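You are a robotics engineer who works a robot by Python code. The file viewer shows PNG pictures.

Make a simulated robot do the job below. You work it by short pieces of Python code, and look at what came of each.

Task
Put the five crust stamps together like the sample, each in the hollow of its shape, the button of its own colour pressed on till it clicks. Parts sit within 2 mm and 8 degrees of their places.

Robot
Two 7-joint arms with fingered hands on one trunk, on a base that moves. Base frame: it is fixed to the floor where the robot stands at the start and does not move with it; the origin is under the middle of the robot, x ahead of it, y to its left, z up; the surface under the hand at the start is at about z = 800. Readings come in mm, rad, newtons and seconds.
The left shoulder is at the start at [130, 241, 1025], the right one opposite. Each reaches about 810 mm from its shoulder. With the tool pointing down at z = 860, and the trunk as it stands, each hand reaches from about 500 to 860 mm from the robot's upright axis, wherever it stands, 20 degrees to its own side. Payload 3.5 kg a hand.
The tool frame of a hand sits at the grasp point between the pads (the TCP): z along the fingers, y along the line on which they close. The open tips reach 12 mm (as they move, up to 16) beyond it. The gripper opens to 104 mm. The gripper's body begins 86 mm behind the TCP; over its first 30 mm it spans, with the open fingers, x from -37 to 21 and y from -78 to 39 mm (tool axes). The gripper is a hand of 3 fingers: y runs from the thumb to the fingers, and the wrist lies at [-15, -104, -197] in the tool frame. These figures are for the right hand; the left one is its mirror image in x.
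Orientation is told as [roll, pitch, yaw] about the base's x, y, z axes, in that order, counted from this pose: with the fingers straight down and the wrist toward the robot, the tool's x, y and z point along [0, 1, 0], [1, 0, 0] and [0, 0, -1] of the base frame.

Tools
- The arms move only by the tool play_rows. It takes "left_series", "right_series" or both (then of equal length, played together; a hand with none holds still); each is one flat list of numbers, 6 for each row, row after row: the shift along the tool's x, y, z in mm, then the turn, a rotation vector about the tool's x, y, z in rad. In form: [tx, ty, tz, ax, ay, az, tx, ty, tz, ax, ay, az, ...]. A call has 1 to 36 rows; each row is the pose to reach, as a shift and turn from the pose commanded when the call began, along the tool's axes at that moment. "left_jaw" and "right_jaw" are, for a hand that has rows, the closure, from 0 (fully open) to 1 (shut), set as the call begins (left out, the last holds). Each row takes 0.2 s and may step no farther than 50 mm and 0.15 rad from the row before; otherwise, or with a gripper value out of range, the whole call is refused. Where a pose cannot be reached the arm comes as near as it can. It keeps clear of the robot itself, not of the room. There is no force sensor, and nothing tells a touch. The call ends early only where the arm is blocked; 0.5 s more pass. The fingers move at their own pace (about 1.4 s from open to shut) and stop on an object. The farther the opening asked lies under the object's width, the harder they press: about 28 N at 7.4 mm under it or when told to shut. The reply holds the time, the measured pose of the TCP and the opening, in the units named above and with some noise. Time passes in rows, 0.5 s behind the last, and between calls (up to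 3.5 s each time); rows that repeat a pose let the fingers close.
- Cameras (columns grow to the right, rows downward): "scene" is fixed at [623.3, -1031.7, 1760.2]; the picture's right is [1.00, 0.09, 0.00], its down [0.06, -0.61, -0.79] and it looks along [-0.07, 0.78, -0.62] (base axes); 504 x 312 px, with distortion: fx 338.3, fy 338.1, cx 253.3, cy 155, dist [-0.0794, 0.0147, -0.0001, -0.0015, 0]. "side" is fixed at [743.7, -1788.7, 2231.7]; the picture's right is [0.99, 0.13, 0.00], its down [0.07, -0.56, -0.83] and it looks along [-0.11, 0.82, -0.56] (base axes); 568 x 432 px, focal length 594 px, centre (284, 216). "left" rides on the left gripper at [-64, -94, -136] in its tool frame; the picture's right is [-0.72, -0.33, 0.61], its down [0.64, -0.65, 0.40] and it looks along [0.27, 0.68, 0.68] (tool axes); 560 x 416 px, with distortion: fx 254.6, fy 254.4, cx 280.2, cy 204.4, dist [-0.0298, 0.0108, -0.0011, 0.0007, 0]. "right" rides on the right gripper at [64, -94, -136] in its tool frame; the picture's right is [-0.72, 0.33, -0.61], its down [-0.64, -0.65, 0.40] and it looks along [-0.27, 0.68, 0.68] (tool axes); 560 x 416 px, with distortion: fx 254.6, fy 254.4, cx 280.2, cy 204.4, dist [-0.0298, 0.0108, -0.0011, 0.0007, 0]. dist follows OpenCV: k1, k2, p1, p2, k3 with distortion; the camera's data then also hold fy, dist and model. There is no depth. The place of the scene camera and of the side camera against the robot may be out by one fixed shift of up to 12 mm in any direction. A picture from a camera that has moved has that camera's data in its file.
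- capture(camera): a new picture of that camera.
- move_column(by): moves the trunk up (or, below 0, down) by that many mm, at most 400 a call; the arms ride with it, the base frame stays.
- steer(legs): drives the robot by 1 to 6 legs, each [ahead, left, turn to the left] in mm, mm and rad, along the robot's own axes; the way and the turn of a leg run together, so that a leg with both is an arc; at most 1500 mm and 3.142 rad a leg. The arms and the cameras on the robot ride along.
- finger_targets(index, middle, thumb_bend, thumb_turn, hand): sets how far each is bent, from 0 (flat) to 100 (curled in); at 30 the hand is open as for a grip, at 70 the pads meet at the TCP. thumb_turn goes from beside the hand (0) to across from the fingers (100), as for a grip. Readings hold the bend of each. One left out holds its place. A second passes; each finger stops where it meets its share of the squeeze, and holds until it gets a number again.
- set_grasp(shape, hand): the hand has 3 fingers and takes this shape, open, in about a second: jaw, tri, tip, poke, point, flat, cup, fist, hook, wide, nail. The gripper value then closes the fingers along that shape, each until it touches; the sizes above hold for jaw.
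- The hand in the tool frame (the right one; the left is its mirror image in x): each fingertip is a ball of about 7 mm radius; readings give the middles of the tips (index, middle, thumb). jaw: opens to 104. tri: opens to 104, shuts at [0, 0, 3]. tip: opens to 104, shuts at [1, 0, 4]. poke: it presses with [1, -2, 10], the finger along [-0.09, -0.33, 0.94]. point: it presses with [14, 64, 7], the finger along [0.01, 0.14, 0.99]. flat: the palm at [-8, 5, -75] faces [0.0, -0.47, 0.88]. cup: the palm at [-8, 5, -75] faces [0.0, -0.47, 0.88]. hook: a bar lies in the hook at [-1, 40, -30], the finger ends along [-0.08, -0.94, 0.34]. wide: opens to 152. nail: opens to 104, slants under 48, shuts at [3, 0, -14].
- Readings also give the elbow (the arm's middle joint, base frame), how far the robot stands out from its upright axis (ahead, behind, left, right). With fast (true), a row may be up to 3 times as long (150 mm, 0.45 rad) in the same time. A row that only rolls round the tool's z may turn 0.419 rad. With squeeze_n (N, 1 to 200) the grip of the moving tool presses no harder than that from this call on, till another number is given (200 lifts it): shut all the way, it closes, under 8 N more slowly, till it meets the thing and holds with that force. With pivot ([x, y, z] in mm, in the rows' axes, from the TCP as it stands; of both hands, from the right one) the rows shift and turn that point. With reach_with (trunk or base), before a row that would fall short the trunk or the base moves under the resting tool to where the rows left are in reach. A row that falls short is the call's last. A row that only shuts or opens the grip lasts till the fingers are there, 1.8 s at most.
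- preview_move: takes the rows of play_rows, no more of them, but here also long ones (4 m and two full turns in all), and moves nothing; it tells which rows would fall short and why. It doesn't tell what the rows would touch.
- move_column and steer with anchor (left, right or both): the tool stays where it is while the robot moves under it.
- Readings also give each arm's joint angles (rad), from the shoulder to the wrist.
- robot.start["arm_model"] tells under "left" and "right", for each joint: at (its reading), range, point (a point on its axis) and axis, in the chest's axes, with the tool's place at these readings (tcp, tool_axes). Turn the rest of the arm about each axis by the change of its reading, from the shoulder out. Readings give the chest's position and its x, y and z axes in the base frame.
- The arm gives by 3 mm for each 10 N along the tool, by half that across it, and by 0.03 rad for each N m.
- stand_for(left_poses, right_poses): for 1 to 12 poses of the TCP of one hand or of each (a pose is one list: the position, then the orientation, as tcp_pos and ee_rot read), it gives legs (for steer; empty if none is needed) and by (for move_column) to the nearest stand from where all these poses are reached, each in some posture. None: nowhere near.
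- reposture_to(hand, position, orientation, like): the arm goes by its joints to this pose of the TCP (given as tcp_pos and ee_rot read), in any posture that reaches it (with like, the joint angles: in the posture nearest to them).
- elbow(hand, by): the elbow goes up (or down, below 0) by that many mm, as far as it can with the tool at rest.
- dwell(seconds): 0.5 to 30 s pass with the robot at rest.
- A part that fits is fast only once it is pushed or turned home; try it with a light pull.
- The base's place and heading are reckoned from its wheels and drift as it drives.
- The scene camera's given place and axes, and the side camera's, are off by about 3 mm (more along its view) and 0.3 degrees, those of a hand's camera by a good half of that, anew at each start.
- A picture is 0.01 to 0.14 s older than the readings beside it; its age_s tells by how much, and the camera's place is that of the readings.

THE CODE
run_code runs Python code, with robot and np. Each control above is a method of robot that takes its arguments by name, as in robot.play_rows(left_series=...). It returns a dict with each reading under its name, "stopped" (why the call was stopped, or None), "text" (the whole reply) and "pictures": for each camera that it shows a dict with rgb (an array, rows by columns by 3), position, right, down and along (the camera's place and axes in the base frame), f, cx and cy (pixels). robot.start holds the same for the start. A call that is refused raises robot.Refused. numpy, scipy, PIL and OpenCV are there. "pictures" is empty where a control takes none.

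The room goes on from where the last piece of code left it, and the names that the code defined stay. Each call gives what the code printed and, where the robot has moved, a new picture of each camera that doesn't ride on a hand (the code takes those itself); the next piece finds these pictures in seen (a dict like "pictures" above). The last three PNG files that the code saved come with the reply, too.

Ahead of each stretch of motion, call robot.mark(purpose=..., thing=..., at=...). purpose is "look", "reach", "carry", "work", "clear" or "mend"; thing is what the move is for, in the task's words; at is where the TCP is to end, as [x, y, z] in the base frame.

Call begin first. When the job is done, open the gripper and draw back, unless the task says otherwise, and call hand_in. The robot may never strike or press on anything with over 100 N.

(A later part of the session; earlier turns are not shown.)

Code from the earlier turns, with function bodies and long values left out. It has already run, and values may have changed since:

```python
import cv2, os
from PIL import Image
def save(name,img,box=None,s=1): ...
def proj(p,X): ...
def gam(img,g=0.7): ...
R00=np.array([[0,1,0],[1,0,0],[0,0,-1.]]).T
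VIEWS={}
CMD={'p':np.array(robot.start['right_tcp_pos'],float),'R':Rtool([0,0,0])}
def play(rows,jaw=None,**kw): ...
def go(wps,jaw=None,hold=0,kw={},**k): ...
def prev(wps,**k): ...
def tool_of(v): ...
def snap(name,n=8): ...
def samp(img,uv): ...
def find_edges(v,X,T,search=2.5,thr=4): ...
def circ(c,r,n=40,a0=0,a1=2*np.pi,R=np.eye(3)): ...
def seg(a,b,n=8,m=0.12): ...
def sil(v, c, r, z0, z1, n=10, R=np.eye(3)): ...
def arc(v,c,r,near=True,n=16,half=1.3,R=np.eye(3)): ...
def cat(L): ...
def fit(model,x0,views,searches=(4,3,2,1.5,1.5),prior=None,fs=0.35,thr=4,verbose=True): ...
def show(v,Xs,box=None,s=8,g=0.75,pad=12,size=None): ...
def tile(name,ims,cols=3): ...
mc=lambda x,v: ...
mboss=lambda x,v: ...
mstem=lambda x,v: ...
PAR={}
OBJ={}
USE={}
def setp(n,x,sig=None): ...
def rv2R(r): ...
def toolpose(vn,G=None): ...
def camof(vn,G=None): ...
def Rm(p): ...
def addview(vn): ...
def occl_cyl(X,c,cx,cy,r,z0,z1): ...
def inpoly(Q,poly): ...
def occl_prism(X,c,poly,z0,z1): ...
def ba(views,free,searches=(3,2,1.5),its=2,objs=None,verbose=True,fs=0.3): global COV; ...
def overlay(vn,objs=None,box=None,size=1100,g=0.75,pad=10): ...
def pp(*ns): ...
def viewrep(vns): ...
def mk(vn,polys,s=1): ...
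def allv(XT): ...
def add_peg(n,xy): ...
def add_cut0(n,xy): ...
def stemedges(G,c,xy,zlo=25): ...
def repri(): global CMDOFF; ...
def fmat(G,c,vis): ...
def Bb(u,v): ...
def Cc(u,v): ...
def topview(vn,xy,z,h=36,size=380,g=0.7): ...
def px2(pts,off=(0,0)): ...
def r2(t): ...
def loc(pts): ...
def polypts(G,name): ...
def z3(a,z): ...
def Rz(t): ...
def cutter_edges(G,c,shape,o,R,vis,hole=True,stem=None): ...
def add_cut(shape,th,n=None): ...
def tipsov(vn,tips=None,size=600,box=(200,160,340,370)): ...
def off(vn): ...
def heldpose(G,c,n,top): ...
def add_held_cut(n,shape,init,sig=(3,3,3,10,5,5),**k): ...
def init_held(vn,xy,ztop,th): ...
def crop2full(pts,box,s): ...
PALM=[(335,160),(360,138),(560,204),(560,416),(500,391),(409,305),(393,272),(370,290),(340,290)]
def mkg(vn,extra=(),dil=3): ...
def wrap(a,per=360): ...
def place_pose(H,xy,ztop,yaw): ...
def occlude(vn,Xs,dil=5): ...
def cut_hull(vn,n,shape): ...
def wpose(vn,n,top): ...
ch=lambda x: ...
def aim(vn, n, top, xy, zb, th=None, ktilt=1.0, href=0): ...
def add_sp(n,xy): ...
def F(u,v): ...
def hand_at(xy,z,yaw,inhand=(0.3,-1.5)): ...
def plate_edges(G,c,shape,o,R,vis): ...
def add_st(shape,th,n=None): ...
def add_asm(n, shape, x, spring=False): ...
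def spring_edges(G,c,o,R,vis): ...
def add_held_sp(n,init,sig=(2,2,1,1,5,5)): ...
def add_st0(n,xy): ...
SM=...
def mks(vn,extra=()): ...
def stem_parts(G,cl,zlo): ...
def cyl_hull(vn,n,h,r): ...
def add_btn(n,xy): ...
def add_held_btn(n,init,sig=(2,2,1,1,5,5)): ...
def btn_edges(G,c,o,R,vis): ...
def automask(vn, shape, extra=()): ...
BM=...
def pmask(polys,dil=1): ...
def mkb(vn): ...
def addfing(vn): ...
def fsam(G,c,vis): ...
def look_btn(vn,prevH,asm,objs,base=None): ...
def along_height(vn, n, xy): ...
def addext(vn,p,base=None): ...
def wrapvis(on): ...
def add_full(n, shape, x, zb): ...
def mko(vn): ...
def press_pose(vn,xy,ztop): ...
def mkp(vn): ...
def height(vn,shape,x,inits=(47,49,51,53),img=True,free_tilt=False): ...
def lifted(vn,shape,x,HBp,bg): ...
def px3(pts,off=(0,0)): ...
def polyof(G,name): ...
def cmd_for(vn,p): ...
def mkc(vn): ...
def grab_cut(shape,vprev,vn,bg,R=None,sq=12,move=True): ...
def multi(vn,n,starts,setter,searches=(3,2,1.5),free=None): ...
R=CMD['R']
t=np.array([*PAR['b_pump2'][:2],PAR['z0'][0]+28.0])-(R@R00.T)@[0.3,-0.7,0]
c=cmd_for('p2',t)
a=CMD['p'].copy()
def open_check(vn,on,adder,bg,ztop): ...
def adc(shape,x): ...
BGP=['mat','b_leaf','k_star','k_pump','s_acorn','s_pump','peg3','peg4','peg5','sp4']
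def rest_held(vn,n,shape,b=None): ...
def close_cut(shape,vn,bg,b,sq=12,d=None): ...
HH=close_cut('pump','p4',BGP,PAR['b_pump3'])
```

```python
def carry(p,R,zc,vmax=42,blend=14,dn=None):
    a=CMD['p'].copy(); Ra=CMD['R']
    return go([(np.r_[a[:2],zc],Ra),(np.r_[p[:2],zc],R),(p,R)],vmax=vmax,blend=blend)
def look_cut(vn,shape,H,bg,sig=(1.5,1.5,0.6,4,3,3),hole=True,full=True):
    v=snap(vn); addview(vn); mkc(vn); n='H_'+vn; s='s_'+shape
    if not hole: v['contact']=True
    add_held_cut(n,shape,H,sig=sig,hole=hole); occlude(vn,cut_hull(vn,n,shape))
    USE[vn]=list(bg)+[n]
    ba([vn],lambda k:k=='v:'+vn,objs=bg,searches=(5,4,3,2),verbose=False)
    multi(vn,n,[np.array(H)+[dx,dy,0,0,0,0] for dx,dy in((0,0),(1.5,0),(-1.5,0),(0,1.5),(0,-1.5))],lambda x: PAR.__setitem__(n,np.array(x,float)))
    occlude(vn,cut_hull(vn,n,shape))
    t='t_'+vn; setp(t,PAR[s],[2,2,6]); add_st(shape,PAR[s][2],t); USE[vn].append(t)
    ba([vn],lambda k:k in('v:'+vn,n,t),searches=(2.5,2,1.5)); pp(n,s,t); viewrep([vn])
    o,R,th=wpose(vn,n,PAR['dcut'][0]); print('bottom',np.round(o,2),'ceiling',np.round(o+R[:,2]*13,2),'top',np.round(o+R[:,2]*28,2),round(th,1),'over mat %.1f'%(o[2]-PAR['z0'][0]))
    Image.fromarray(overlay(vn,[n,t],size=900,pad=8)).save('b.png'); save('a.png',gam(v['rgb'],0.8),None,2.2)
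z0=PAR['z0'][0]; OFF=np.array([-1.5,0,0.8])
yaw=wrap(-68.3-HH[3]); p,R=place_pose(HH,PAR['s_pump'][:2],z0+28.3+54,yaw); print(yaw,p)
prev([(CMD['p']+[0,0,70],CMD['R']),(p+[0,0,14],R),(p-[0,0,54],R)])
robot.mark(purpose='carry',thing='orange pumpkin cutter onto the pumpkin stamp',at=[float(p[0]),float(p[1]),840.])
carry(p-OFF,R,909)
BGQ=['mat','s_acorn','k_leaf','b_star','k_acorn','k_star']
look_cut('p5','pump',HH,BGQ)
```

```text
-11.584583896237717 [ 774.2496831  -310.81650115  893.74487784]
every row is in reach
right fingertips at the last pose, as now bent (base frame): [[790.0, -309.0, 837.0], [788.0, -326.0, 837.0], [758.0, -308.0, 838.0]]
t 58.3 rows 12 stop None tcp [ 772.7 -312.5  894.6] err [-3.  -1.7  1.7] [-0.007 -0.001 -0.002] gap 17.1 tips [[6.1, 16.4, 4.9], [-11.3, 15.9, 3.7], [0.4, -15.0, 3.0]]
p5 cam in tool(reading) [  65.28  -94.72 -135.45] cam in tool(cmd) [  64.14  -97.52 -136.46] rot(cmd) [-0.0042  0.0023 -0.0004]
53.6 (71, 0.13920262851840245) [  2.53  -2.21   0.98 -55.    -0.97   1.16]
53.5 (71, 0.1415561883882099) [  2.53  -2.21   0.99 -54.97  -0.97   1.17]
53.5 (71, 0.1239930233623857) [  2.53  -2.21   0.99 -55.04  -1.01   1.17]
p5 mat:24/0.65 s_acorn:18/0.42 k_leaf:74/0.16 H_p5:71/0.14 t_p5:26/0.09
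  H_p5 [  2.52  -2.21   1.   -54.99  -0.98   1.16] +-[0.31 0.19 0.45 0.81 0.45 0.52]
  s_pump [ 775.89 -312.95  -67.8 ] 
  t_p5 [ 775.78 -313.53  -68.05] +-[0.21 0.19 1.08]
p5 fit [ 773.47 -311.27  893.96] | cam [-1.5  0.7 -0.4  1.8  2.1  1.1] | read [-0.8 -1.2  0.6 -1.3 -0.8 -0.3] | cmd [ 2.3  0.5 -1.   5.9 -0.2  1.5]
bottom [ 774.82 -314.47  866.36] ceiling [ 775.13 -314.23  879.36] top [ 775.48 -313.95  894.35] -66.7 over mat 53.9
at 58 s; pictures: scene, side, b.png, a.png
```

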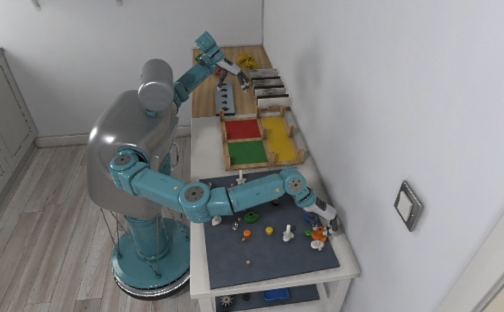

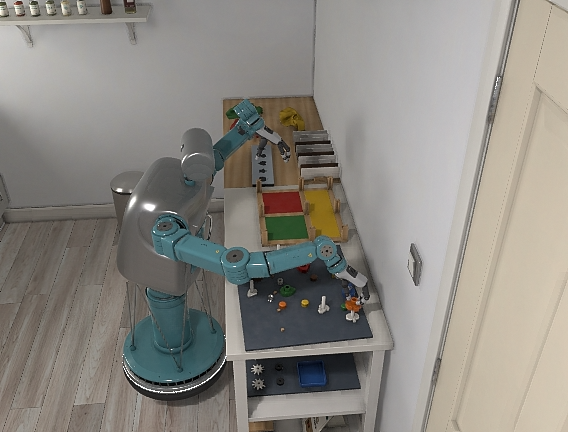

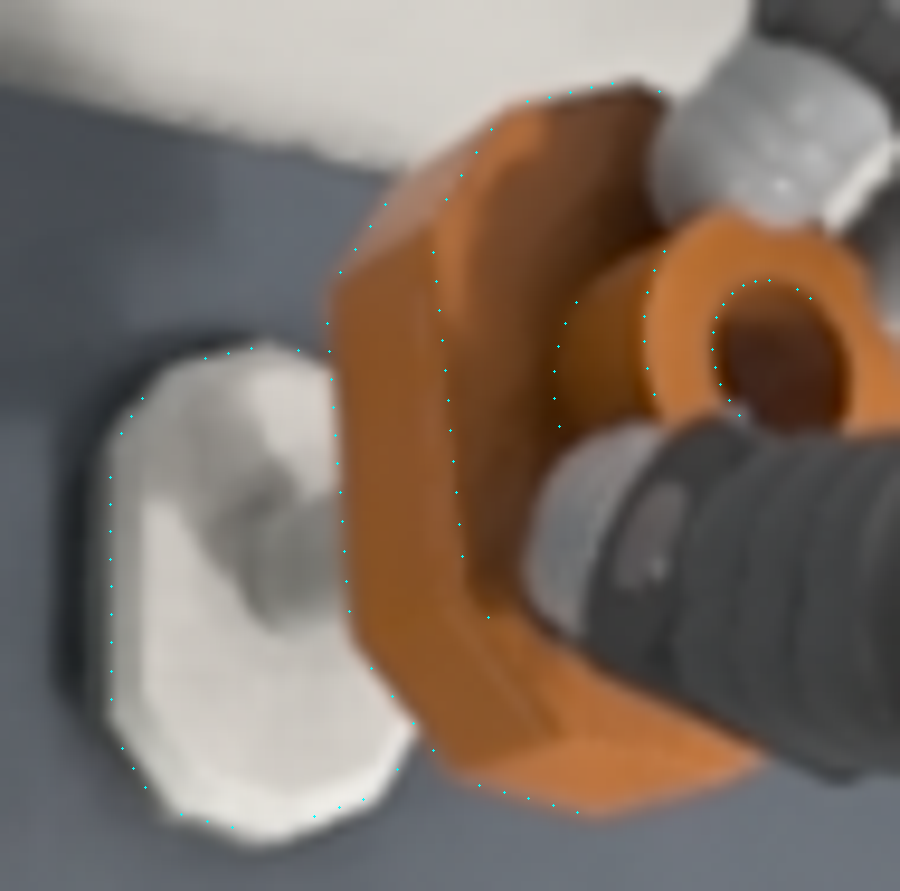

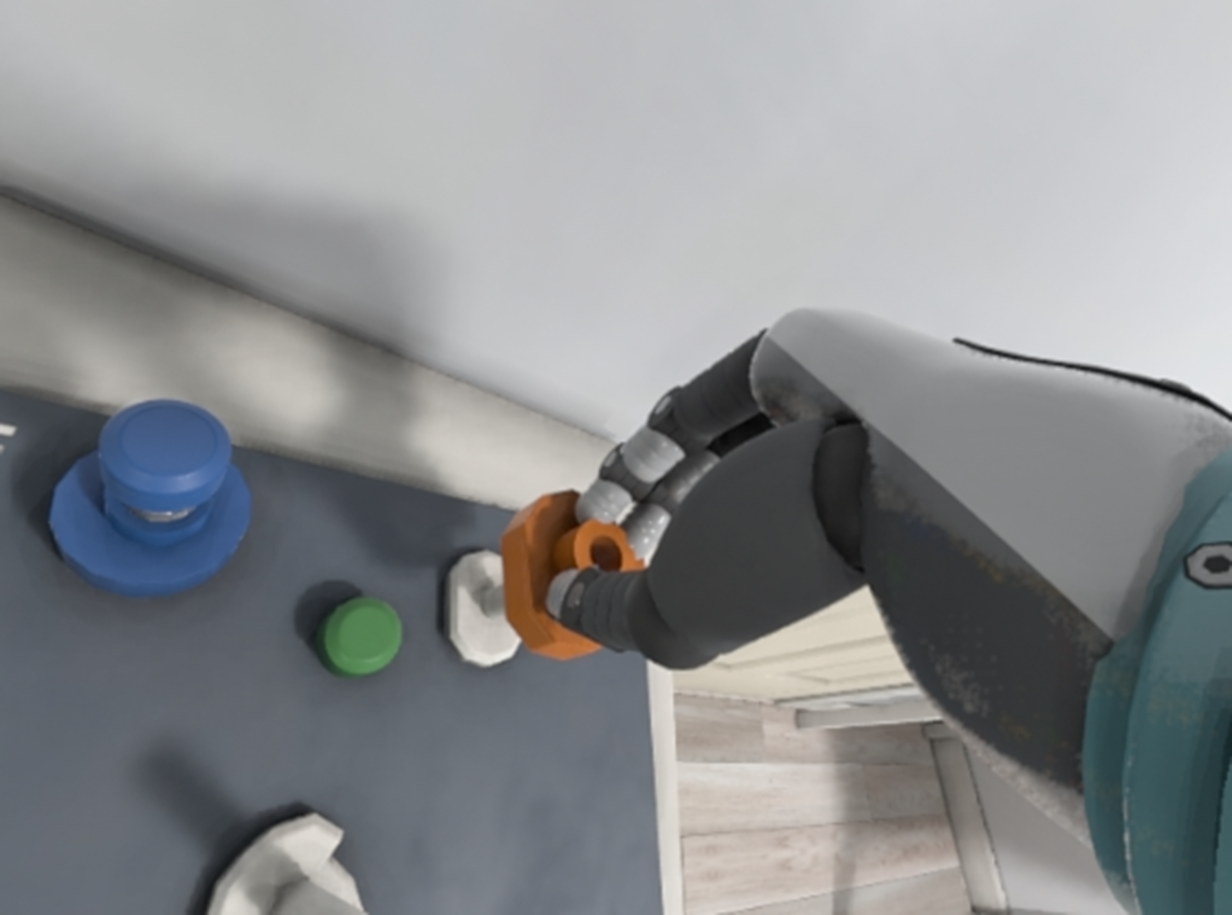

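```python
def fsam(G,c,vis):
    x,y,r,zb=G['sample']; z=G['z0'][0]; H,hs,rh,rc=G['dcut']; o=np.array([x,y,z]); cl={'position':c['position']-o}
    A=cat([arc(c,[x,y,z],r,True,26,1.0),circ([x,y,z+hs],r,60),arc(c,[x,y,z+hs],rc,True,12,1.1),arc(c,[x,y,z+H],rc,True,12,1.1)]); Bt=btn_edges(G,c,np.array([x,y,z+zb]),np.eye(3),vis)
    V=np.ones(len(A[0]),bool)
    if vis: V=~occl_cyl(A[0]-o,cl,0,0,13.8,zb-1,zb+16); V[26:86]&=~occl_cyl(A[0][26:86]-o,cl,0,0,13.5,hs-1,zb)
    return np.r_[A[0],Bt[0]],np.r_[A[1],Bt[1]],np.r_[V,Bt[2]]
OBJ['sample']={'p':['sample','z0','dcut','dbt'],'f':fsam}
for vn in ('p5','h10','p1'): USE[vn].append('sample')
for zb in (46,48,50,52):
    setp('sample',[757,-200.3,22.5,zb],[5,5,1,4]); ba(['p5'],lambda k:k=='sample',objs=['sample'],searches=(3,2,1.5)); pp('sample')
setp('sample',PAR['sample'],[5,5,1,4])
ba(['R0','h10','p1','p5'],lambda k:k=='sample',objs=['sample'],searches=(2,1.5)); pp('sample')
def allviews(): return [v for v in VIEWS if v in USE and not VIEWS[v].get('ext') and v not in('h15','h18','p2')]
USE['p5'].remove('t_p5'); USE['p5'].append('s_pump')
repri(); st=ba(allviews(),lambda n:True,searches=(2,1.5),verbose=False); print({k[1]:(a,round(b,2)) for k,(a,b) in st.items() if k[0]=='p5'})
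pp('sample','s_pump','H_p5','z0','mount','mat','f_heart_h17_b','f_heart_16_b','dsp','dcut','dst','dbt'); viewrep(['p5'])
o,R,th=wpose('p5','H_p5',PAR['dcut'][0]); print('bottom',np.round(o,2),'ceiling',np.round(o+R[:,2]*13,2),'top',np.round(o+R[:,2]*28,2),round(th,1))
tile('a.png',[overlay('p5',['sample'],size=800,pad=4),overlay('R0',['sample'],size=500,pad=4)])
Image.fromarray(overlay('p5',box=(0,150,340,416),size=1200)).save('b.png')
```

```text
p5 sample:164/0.29
  sample [ 756.49 -199.87   23.02   47.85] +-[0.09 0.06 0.07 0.24]
p5 sample:164/0.31
  sample [ 756.49 -199.87   23.02   47.86] +-[0.09 0.06 0.07 0.24]
p5 sample:164/0.30
  sample [ 756.49 -199.87   23.02   47.86] +-[0.09 0.06 0.07 0.24]
p5 sample:164/0.31
  sample [ 756.49 -199.86   23.01   47.87] +-[0.09 0.06 0.07 0.24]
R0 sample:163/0.54
h10 sample:15/0.90
p1 sample:24/0.53
p5 sample:164/0.32
  sample [ 756.46 -199.91   22.96   48.1 ] +-[0.09 0.06 0.07 0.22]
{'mat': (24, 0.98), 's_acorn': (18, 0.34), 'k_leaf': (73, 0.16), 'H_p5': (71, 0.13), 'sample': (164, 0.31), 's_pump': (26, 0.25)}
  sample [ 757.03 -199.79   23.     48.17] +-[0.42 0.39 0.08 0.24]
  s_pump [ 775.87 -313.02  -67.56] +-[0.43 0.39 0.7 ]
  H_p5 [  2.54  -2.15   1.04 -54.97  -0.98   1.12] +-[0.45 0.36 0.5  0.81 0.47 0.53]
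  z0 [812.29] +-[0.48]
  mount [-0.75 -0.67  0.3  -0.84  0.    0.46] +-[0.33 0.37 0.47 0.1  0.1  0.16]
  mat [704.53  96.68 -73.94 501.31] +-[0.91 2.76 0.06 2.9 ]
  f_heart_h17_b [-0.12 -0.11 51.16] +-[0.22 0.23 0.48]
  f_heart_16_b [-0.2  -0.25 52.09] +-[0.23 0.22 0.4 ]
  dsp [18.35  8.96  7.2 ] +-[0.11 0.03 0.06]
  dcut [28.66 16.75  6.18 12.05] +-[0.05 0.05 0.02 0.02]
  dst [59.54  6.07] +-[0.08 0.02]
  dbt [15.95 12.53 12.82  8.95 12.4 ] +-[0.07 0.02 0.03 0.07 0.03]
p5 fit [ 773.68 -311.33  893.83] | cam [-1.7  0.8 -0.3  0.   1.4  2.6] | read [-1.  -1.2  0.8 -3.1 -1.5  1.2] | cmd [ 2.1  0.5 -0.9  4.2 -1.   3. ]
bottom [ 775.05 -314.44  866.23] ceiling [ 775.36 -314.22  879.23] top [ 775.71 -313.96  894.22] -66.7
at 58 s; pictures: a.png, b.png
```

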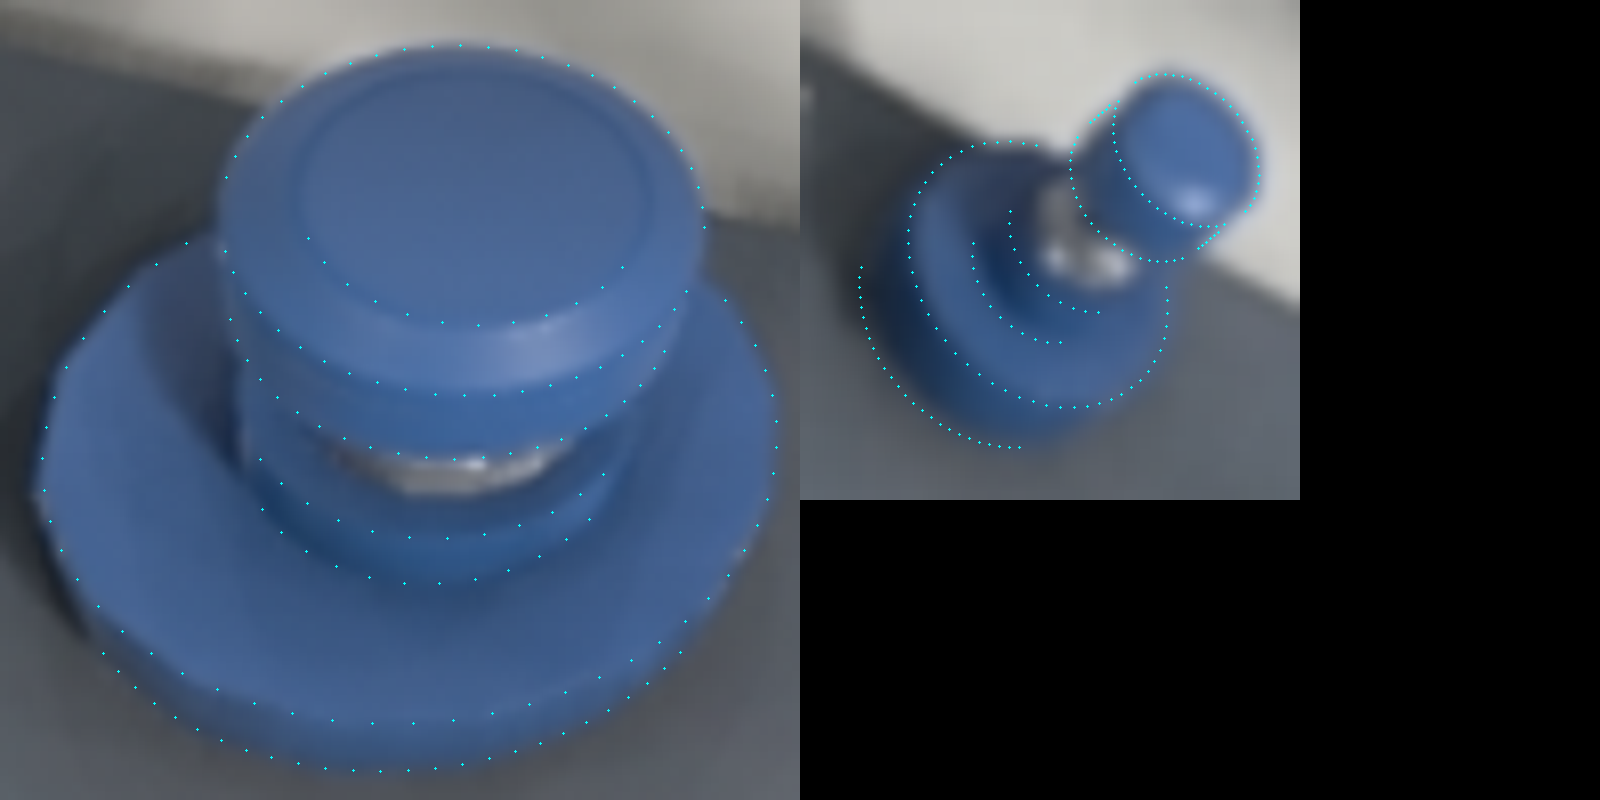

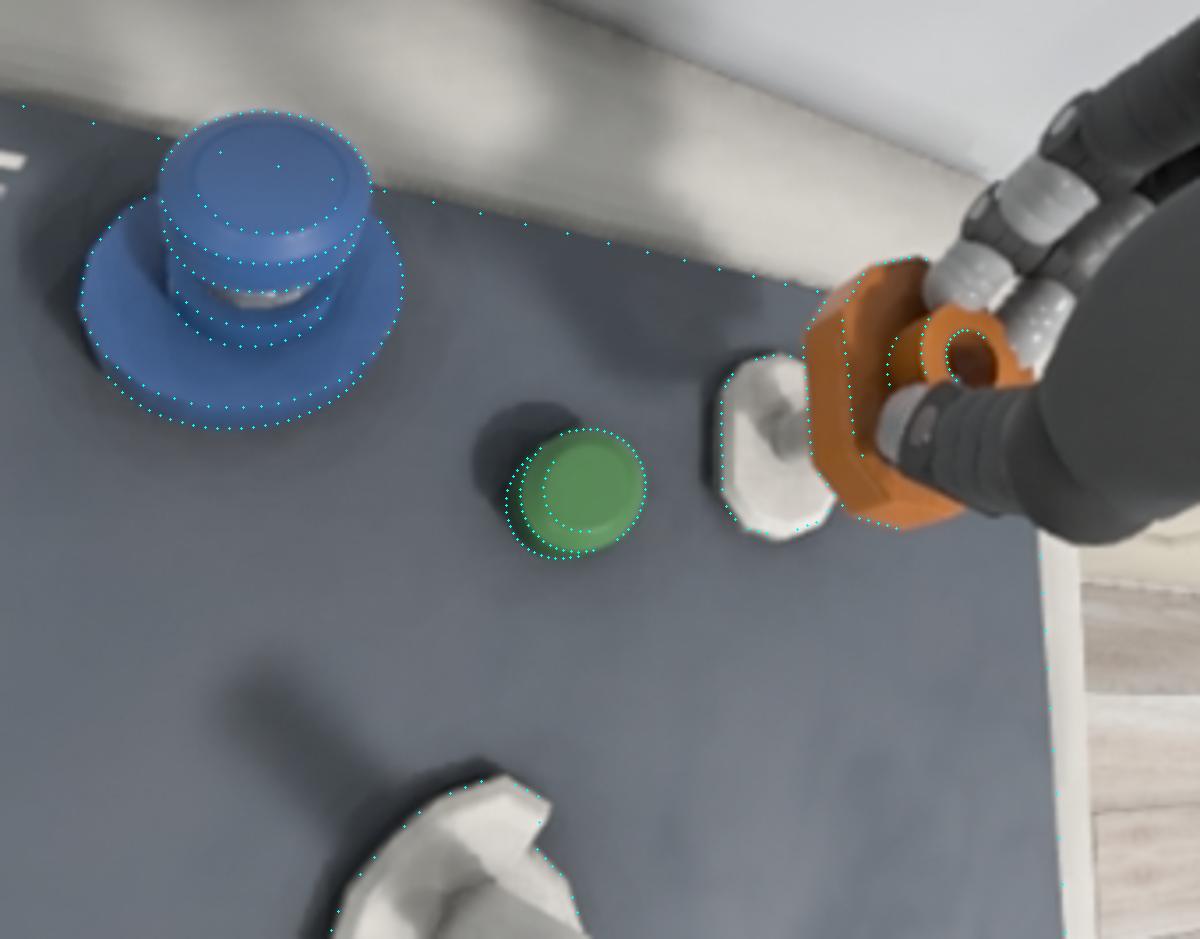

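```python
def enter_cut(vn,tgt,th,ktilt=0.8):
    z0=PAR['z0'][0]; H=PAR['dcut'][0]
    p1,R1=aim(vn,'H_'+vn,H,tgt,z0+50,th,ktilt,13); p2,_=aim(vn,'H_'+vn,H,tgt,z0+36,th,ktilt,13)
    play([(p1,R1),((2*p1+p2)/3,R1),((p1+2*p2)/3,R1),(p2,R1)])
def seat_cut(vn,tgt,th,ktilt=0.5):
    z0=PAR['z0'][0]; p2,R2=aim(vn,'H_'+vn,PAR['dcut'][0],tgt,z0-0.5,th,ktilt,7); p0=CMD['p'].copy()
    play([(np.r_[p2[:2],p0[2]+(p2[2]-p0[2])*u],R2) for u in (0.25,0.55,0.78,0.92,1)])
def check_seat(vn,shape,H,bg):
    v=snap(vn); v['contact']=True; addview(vn); mkc(vn); n='H_'+vn
    add_held_cut(n,shape,H,sig=(1,1,1,2,2,2),hole=False,stem=[(7.5,20,60)]); occlude(vn,cut_hull(vn,n,shape)); USE[vn]=list(bg)+[n]
    ba([vn],lambda k:k=='v:'+vn,objs=bg,searches=(5,4,3,2),verbose=False)
    ba([vn],lambda k:k in('v:'+vn,n),searches=(3,2,1.5)); pp(n); viewrep([vn])
    o,R,th=wpose(vn,n,PAR['dcut'][0]); print('bottom',np.round(o,2),'top',np.round(o+R[:,2]*28,2),round(th,1),'over mat %.1f'%(o[2]-PAR['z0'][0]))
    Image.fromarray(overlay(vn,[n],size=900,pad=18)).save('b.png'); return np.array([o[0],o[1],th])
BGQ=['mat','s_acorn','k_leaf','sample']
enter_cut('p5',(775.85,-313.2),-68.0)
look_cut('p6','pump',PAR['H_p5'],BGQ,sig=(1,1,0.5,2,2,2),hole=False); os.remove('a.png')
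```

```text
t 59.5 rows 4 stop None tcp [ 775.5 -310.7  876.4] err [-0.5 -0.7  1.4] [0.002 0.001 0.003] gap 16.5 tips [[6.1, 16.4, 4.9], [-11.3, 15.9, 3.7], [0.4, -15.0, 3.0]]
p6 cam in tool(reading) [  64.22  -94.82 -136.85] cam in tool(cmd) [  62.9   -95.06 -138.55] rot(cmd) [0.0024 0.0053 0.0048]
42.4 (56, 0.1343852115226104) [  2.67  -2.11   0.94 -55.86  -0.84   1.23]
42.3 (56, 0.15298890192651265) [  2.67  -2.11   0.93 -55.83  -0.83   1.25]
42.2 (56, 0.15640964041475564) [  2.67  -2.1    0.94 -55.79  -0.82   1.25]
p6 mat:20/0.94 s_acorn:15/0.55 k_leaf:74/0.13 sample:161/0.26 H_p6:56/0.15 t_p6:17/0.26
  H_p6 [  2.68  -2.1    0.94 -55.84  -0.84   1.25] +-[0.32 0.22 0.42 0.77 0.54 0.67]
  s_pump [ 775.87 -313.02  -67.56] 
  t_p6 [ 776.91 -312.9   -68.13] +-[0.28 0.2  1.25]
p6 fit [ 775.31 -309.86  876.22] | cam [-0.9 -0.3  0.7  1.4  1.8  3.5] | read [ 0.2 -0.8  0.2  1.2 -2.2  1.4] | cmd [ 0.7 -0.1 -1.2 -1.  -3.5 -1.3]
bottom [ 777.19 -312.38  848.5 ] ceiling [ 777.3  -312.44  861.5 ] top [ 777.43 -312.51  876.49] -68.6 over mat 36.2
at 59 s; pictures: scene, side, b.png
```

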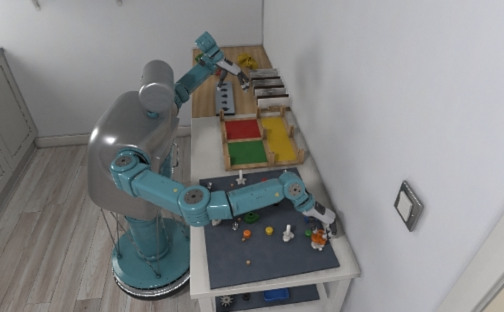

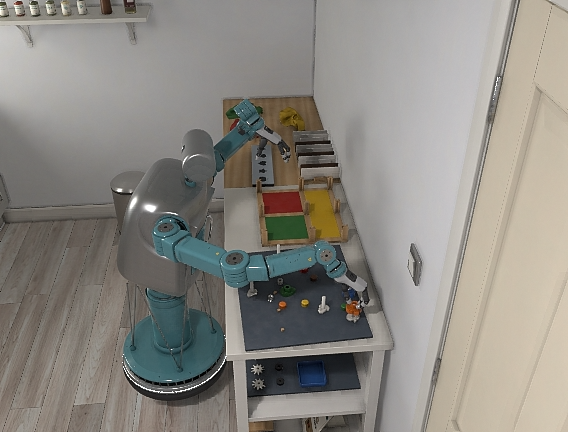

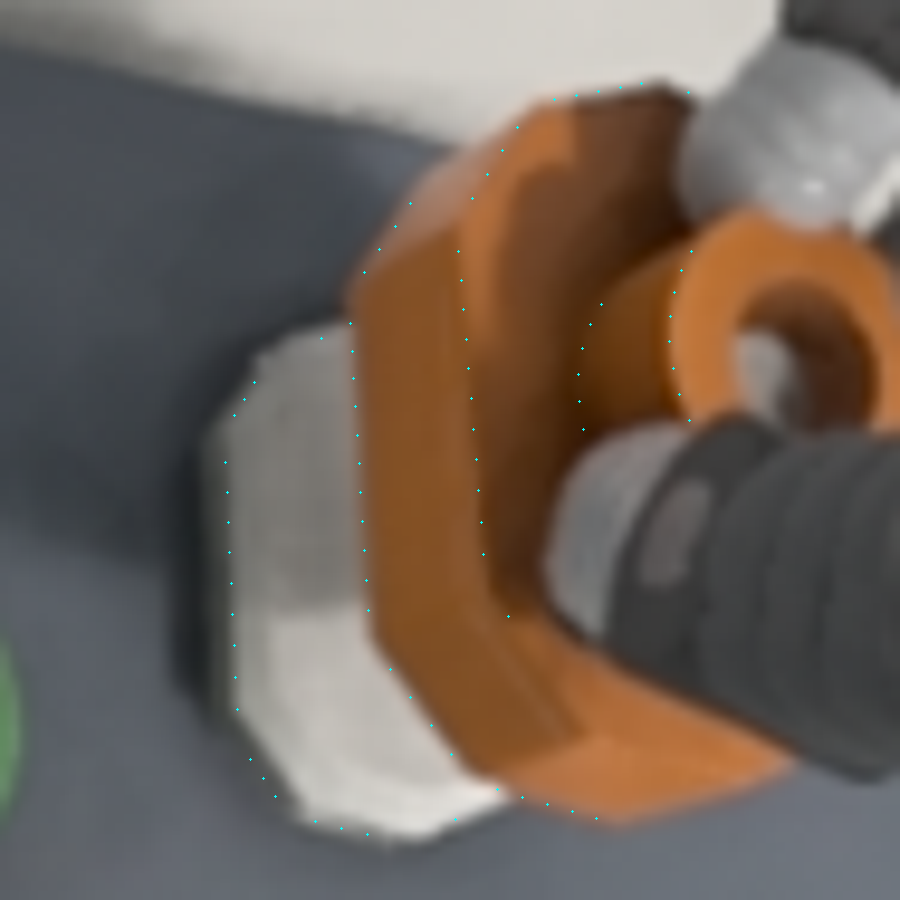

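```python
seat_cut('p6',(776.9,-312.7),-68.2)
XP=check_seat('p7','pump',PAR['H_p6'],BGQ)
```

```text
t 60.8 rows 5 stop None tcp [ 776.4 -310.8  840.1] err [ 0.8 -0.6  1.8] [-0.001  0.001  0.001] gap 18.3 tips [[6.1, 16.4, 4.9], [-11.3, 16.0, 2.9], [0.3, -15.7, 2.8]]
p7 cam in tool(reading) [  64.57  -94.87 -134.97] cam in tool(cmd) [  64.19  -93.89 -136.78] rot(cmd) [0.0032 0.002  0.0023]
code21:11: RuntimeWarning: invalid value encountered in cast
  ij=np.clip(np.round(proj(c,X)).astype(int),0,[559,415]); V=V&~m2[ij[:,1],ij[:,0]]
p7 mat:24/0.33 s_acorn:9/0.67 k_leaf:74/0.18 sample:171/0.55 H_p7:52/0.10
  H_p7 [  2.6   -2.25   0.91 -55.38  -1.61   1.56] +-[0.47 0.31 0.67 1.02 0.79 0.87]
p7 fit [ 775.87 -309.94  838.6 ] | cam [-0.3  0.5  0.   3.5 -0.9  1.7] | read [ 0.5 -0.9  1.5 -0.3 -2.2  0.6] | cmd [-0.3 -0.3 -0.3  0.3 -3.  -0.6]
bottom [ 777.56 -313.01  810.87] top [ 777.9  -312.71  838.87] -67.8 over mat -1.4
at 61 s; pictures: scene, side, b.png
```

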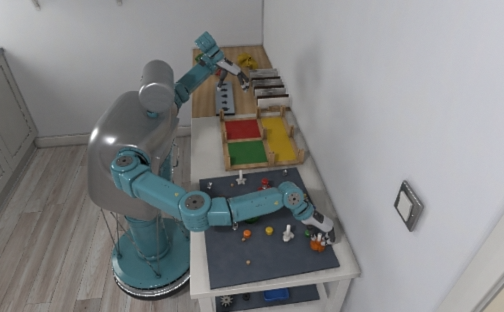

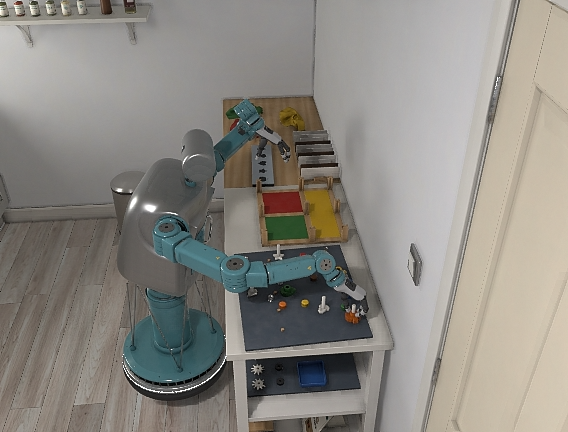

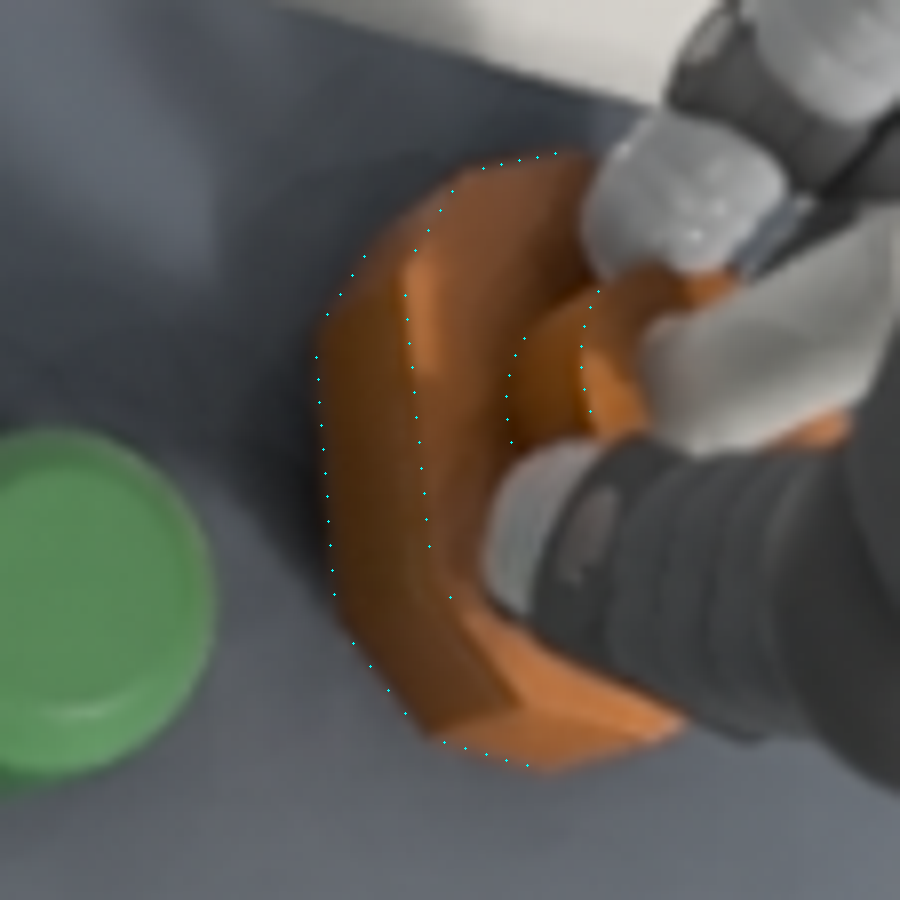

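```python
import warnings; warnings.filterwarnings('ignore')
def release(thing,jaw,ztop,n=2):
    a=CMD['p'].copy(); robot.mark(purpose='clear',thing=thing,at=[float(a[0]),float(a[1]),float(ztop)])
    play([(a,CMD['R'])]*n,jaw=jaw,squeeze_n=200)
def reach(thing,xy,z,yaw,zc,OFF,inhand=(0.5,-0.7),vmax=45,blend=16,check=True):
    p,R=hand_at(xy,z,yaw,inhand); robot.mark(purpose='reach',thing=thing,at=[float(x) for x in p]); p=p-OFF
    a=CMD['p'].copy(); wp=[(np.r_[a[:2],zc],CMD['R']),(np.r_[p[:2],zc],R),(p,R)]
    if check:
        r=prev(wp,vmax=vmax,blend=blend); assert 'every row is in reach' in r['text']
    return go(wp,vmax=vmax,blend=blend)
z0=PAR['z0'][0]
release('orange pumpkin cutter',0.64,900)
reach('spring for the pumpkin stamp',PAR['sp4'],z0+14,10,903,np.array([-1.6,0,0.8]),inhand=(-0.5,-0.7))
BG4=['mat','b_leaf','k_star','k_pump','s_acorn','peg2','peg3','sp3','k_acorn','b_star']
H=open_check('p8','sp4b',lambda on:add_sp(on,PAR['sp4']),BG4,PAR['dsp'][0])
save('a.png',gam(VIEWS['p8']['rgb'],0.8),None,2.2)
```

```text
t 62.4 rows 2 stop None tcp [ 776.2 -310.7  840.2] err [ 0.6 -0.5  1.9] [-0.001  0.001  0.001] gap 37.4 tips [[5.5, 26.2, 4.5], [-11.4, 26.0, 3.4], [-0.5, -26.3, 2.6]]
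every row is in reach
right fingertips at the last pose, as now bent (base frame): [[513.0, -252.0, 822.0], [516.0, -268.0, 822.0], [462.0, -267.0, 823.0]]
t 65.2 rows 12 stop None tcp [ 489.9 -262.6  825. ] err [ 0.8 -1.3 -0.5] [-0.004 -0.002  0.   ] gap 37.7 tips [[5.5, 26.2, 4.5], [-11.4, 26.0, 3.4], [-0.5, -26.3, 2.6]]
p8 cam in tool(reading) [  65.05  -95.2  -136.76] cam in tool(cmd) [  64.14  -94.85 -135.91] rot(cmd) [-0.0035  0.0012  0.0012]
p8 mat:33/0.17 b_leaf:118/0.12 s_acorn:16/0.90 peg2:20/0.08 peg3:20/0.07 sp3:75/0.30 k_acorn:80/0.16 b_star:147/0.18 sp4b:57/0.24
p8 fit [ 489.16 -262.11  825.56] | cam [-1.   0.5 -0.1 -0.3  1.8 -0.4] | read [ 0.7 -0.5 -0.6 -0.6 -1.1 -1.2] | cmd [-0.   0.8 -0.1  3.2  0.6 -1.6]
sp4b [ 487.11 -261.94] in hand [-1.99  0.51  5.08]
at 65 s; pictures: scene, side, b.png, a.png
```

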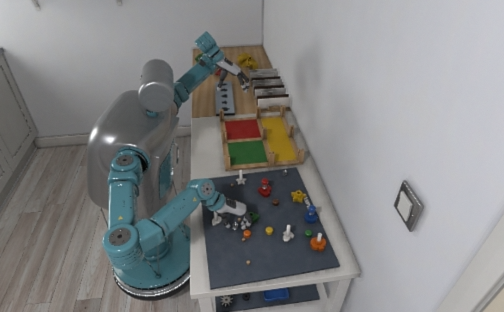

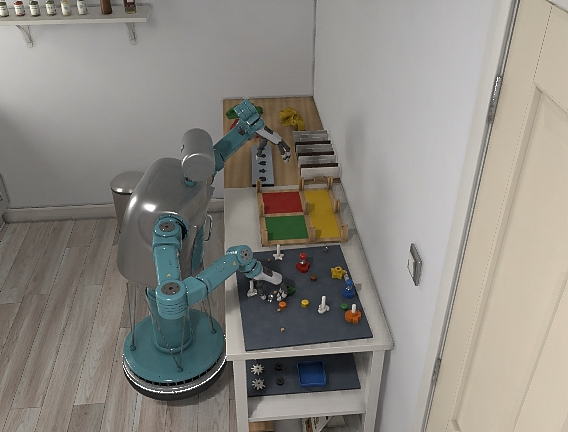

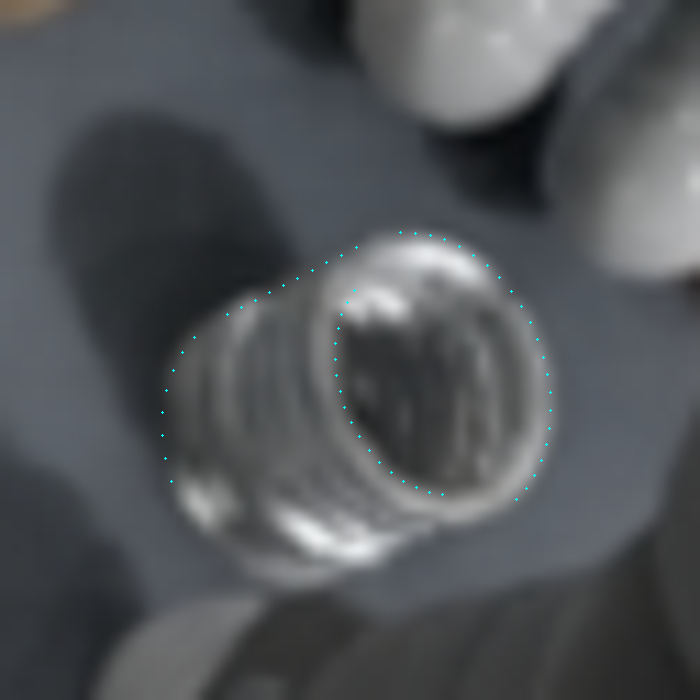

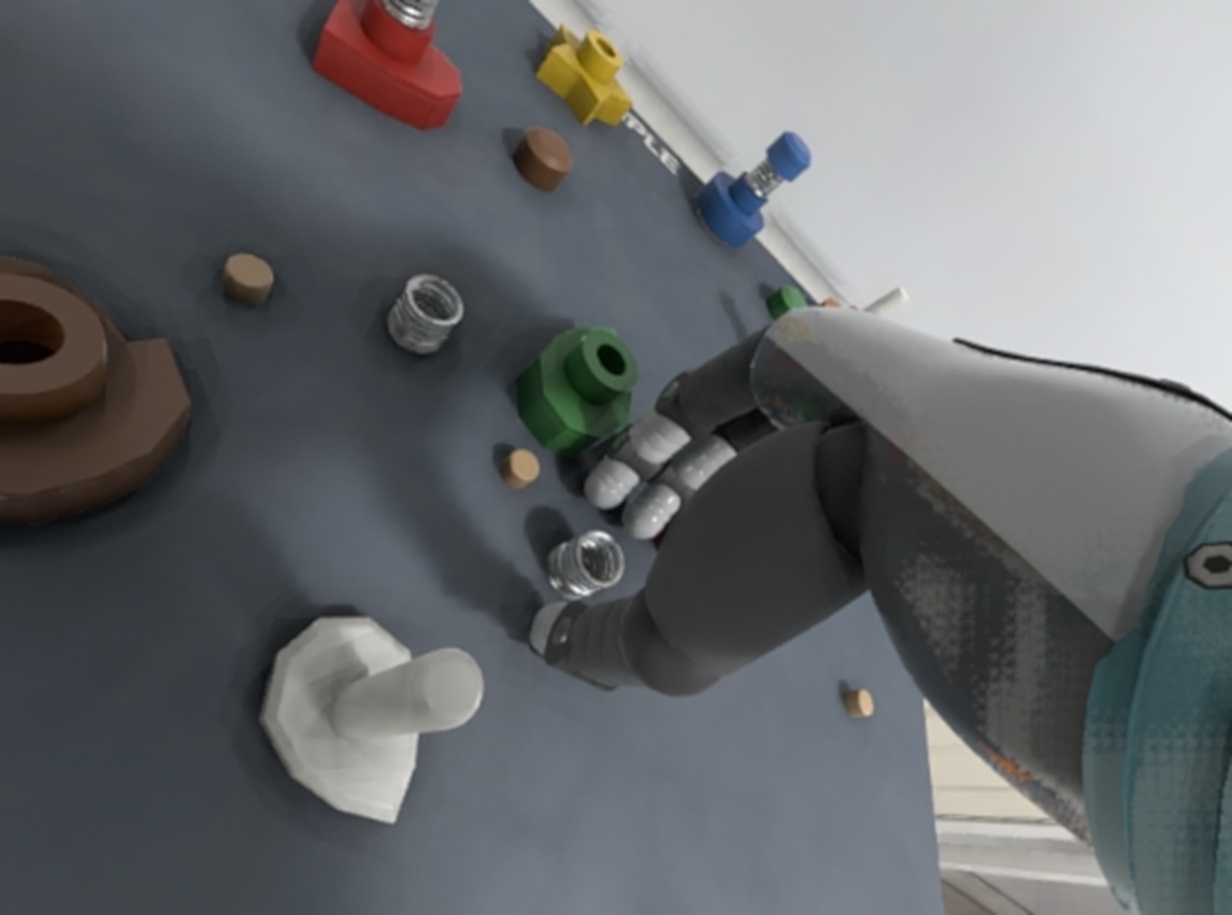

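```python
def nudge(H,want=(0.5,-0.8),dz=0):
    return (CMD['R']@R00.T)@[H[0]-want[0],H[1]-want[1],dz]
def close_sp(vn,bg,xy,d=None,sq=6):
    if d is not None and np.linalg.norm(d)>0.5: play([(CMD['p']+d,CMD['R'])],jaw=1.0,squeeze_n=sq)
    play([(CMD['p'],CMD['R'])],jaw=1.0,squeeze_n=sq)
    v=snap(vn); v['contact']=True; addview(vn); mks(vn); m='tmp_'+vn; USE[vn]=list(bg)+[m]; add_sp(m,xy)
    ba([vn],lambda k:k=='v:'+vn,objs=bg,searches=(4,3,2,1.5),verbose=False)
    multi(vn,m,[np.array(xy)+[dx,dy] for dx in(-1.5,0,1.5) for dy in(-1.5,0,1.5)],lambda s:add_sp(m,s))
    H=np.array(init_held(vn,PAR[m],PAR['z0'][0]+PAR['dsp'][0],0)); print('in hand',np.round(H,2)); viewrep([vn])
    Image.fromarray(overlay(vn,[m],size=600,pad=14)).save('c.png'); return H
BG4=['mat','b_leaf','peg2','peg3','peg5','sp3','k_acorn','b_star']
HS=close_sp('p9',BG4,PAR['sp4b'],nudge(H,(-1,-0.8),0.4))
```

```text
t 65.9 rows 1 stop None tcp [ 486.9 -261.7  826.5] err [-1.1 -1.5  0.6] [-0.004 -0.002  0.   ] gap 25.6 tips [[5.7, 18.8, 4.5], [-10.9, 20.1, 3.8], [0.2, -19.7, 2.6]]
t 66.6 rows 1 stop None tcp [ 487.  -261.6  826.6] err [-1.  -1.4  0.7] [-0.004 -0.002  0.   ] gap 6.9 tips [[6.1, 9.0, 5.5], [-10.4, 13.3, 4.0], [0.1, -14.0, 4.5]]
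p9 cam in tool(reading) [  64.35  -93.49 -137.15] cam in tool(cmd) [  63.62  -94.85 -137.51] rot(cmd) [-0.0039 -0.      0.0009]
6.5 (15, 0.29070266977640796) [ 485.97 -260.17]
5.9 (21, 0.66728645226575) [ 485.49 -263.13]
5.8 (16, 0.2006723453514674) [ 490.33 -258.62]
in hand [ -0.73   1.16   3.49 -10.06   0.     0.  ]
p9 fit [ 486.9  -261.19  827.16] | cam [ 0.3  0.   0.4 -1.7  1.3 -0.2] | read [ 0.1 -0.4 -0.6 -1.6 -0.4 -0.6] | cmd [ 1.   1.  -1.3  2.2  1.3 -1.1]
at 67 s; pictures: scene, side, c.png
```

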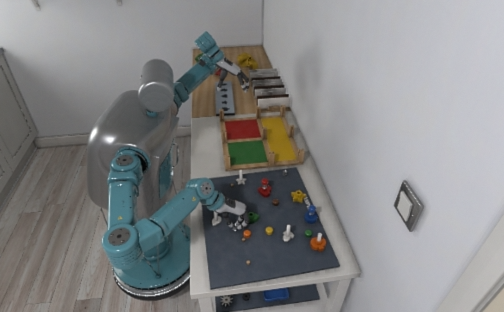

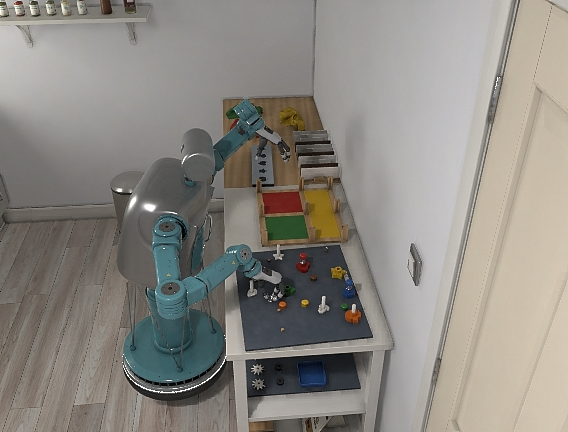

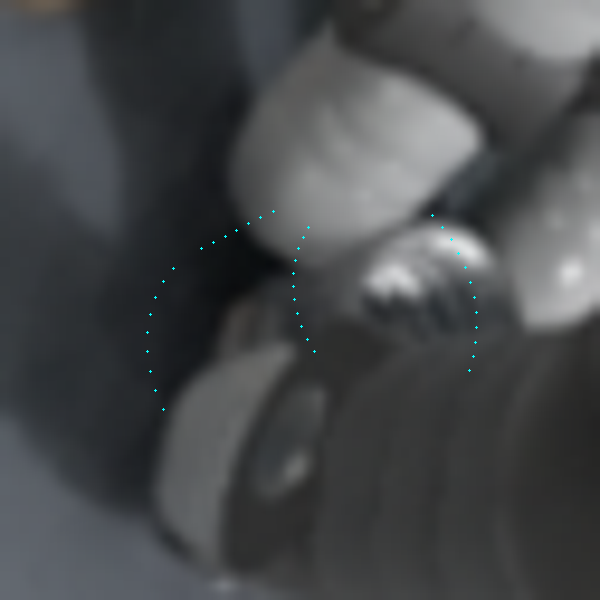

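```python
VIEWS['p9']['mask']=pmask([PALM,[(u+0.5,v-2) for u,v in SM]])
m='tmp_p9'
multi('p9',m,[PAR['sp4b']+[dx,dy] for dx in(-2,0,2,4) for dy in(-7,-5,-3)],lambda s:add_sp(m,s),searches=(2,1.5))
HS=np.array(init_held('p9',PAR[m],PAR['z0'][0]+PAR['dsp'][0],0)); print(HS)
box=(230,215,310,295)
c=camof('p9'); X,T,V=OBJ[m]['f'](PAR,c,False)
tile('a.png',[show(c,X,box,size=640,g=0.55),np.array(Image.fromarray(gam(VIEWS['p9']['rgb'],0.55).astype(np.uint8)).crop(box).resize((640,640),Image.BICUBIC)),np.array(Image.fromarray(gam(VIEWS['h7']['rgb'],0.55).astype(np.uint8)).crop(box).resize((640,640),Image.BICUBIC)),np.array(Image.fromarray(gam(VIEWS['p8']['rgb'],0.55).astype(np.uint8)).crop(box).resize((640,640),Image.BICUBIC))],2)
```

```text
18.5 (27, 0.1911191778454811) [ 487.59 -265.87]
16.8 (25, 0.2721347812316306) [ 487.63 -265.93]
14.7 (23, 0.3728474336950556) [ 487.56 -266.05]
[ -0.13298923  -4.73512088   3.47169967 -10.06243647   0.           0.        ]
at 67 s; pictures: a.png
```

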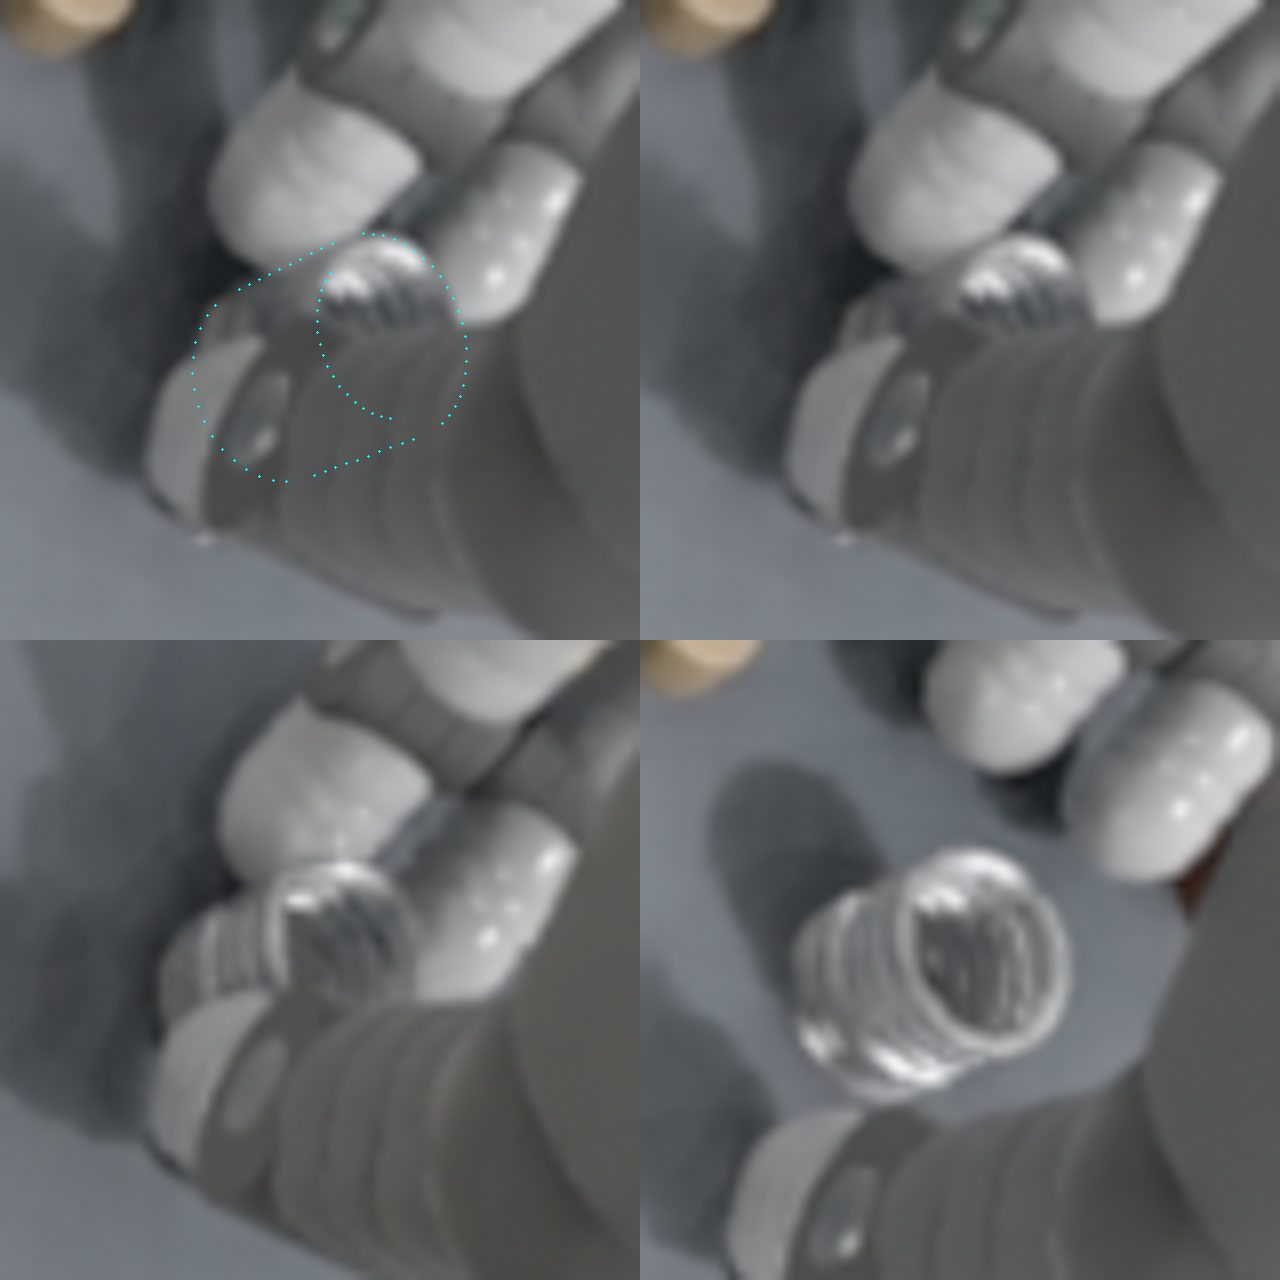

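```python
R=CMD['R']; a=CMD['p'].copy(); c=a+nudge(HS,(-1.0,0.3),-0.7); print(c-a)
robot.mark(purpose='mend',thing='spring sits off centre in the fingers: grip anew',at=[float(x) for x in c])
play([(a,R),(a,R),((a+c)/2,R),(c,R)],jaw=0.70,squeeze_n=200)
H=open_check('p10','sp4c',lambda on:add_sp(on,PAR['tmp_p9']),BG4,PAR['dsp'][0])
```

```text
[ 1.72817849 -4.80807124 -0.7       ]
t 68.8 rows 4 stop None tcp [ 487.9 -265.   826.8] err [-1.8 -0.   1.6] [-0.002 -0.001  0.   ] gap 30.3 tips [[5.8, 22.7, 4.5], [-11.5, 22.9, 4.0], [0.4, -23.8, 2.8]]
p10 cam in tool(reading) [  63.36  -92.7  -136.02] cam in tool(cmd) [  63.89  -94.62 -137.41] rot(cmd) [-0.003   0.     -0.0004]
p10 mat:35/0.29 b_leaf:127/0.13 peg2:20/0.12 peg3:20/0.06 peg5:20/0.17 sp3:76/0.28 k_acorn:82/0.18 b_star:148/0.18 sp4c:57/0.19
p10 fit [ 488.95 -265.59  826.1 ] | cam [ 0.1 -0.1  0.6 -1.2  1.5 -0.5] | read [-1.   0.6  0.7 -0.   0.2  0.4] | cmd [ 0.7  0.6 -0.9  1.8  1.5 -0.1]
sp4c [ 488.1  -266.92] in hand [-1.06 -1.17  4.54]
at 69 s; pictures: scene, side, b.png
```

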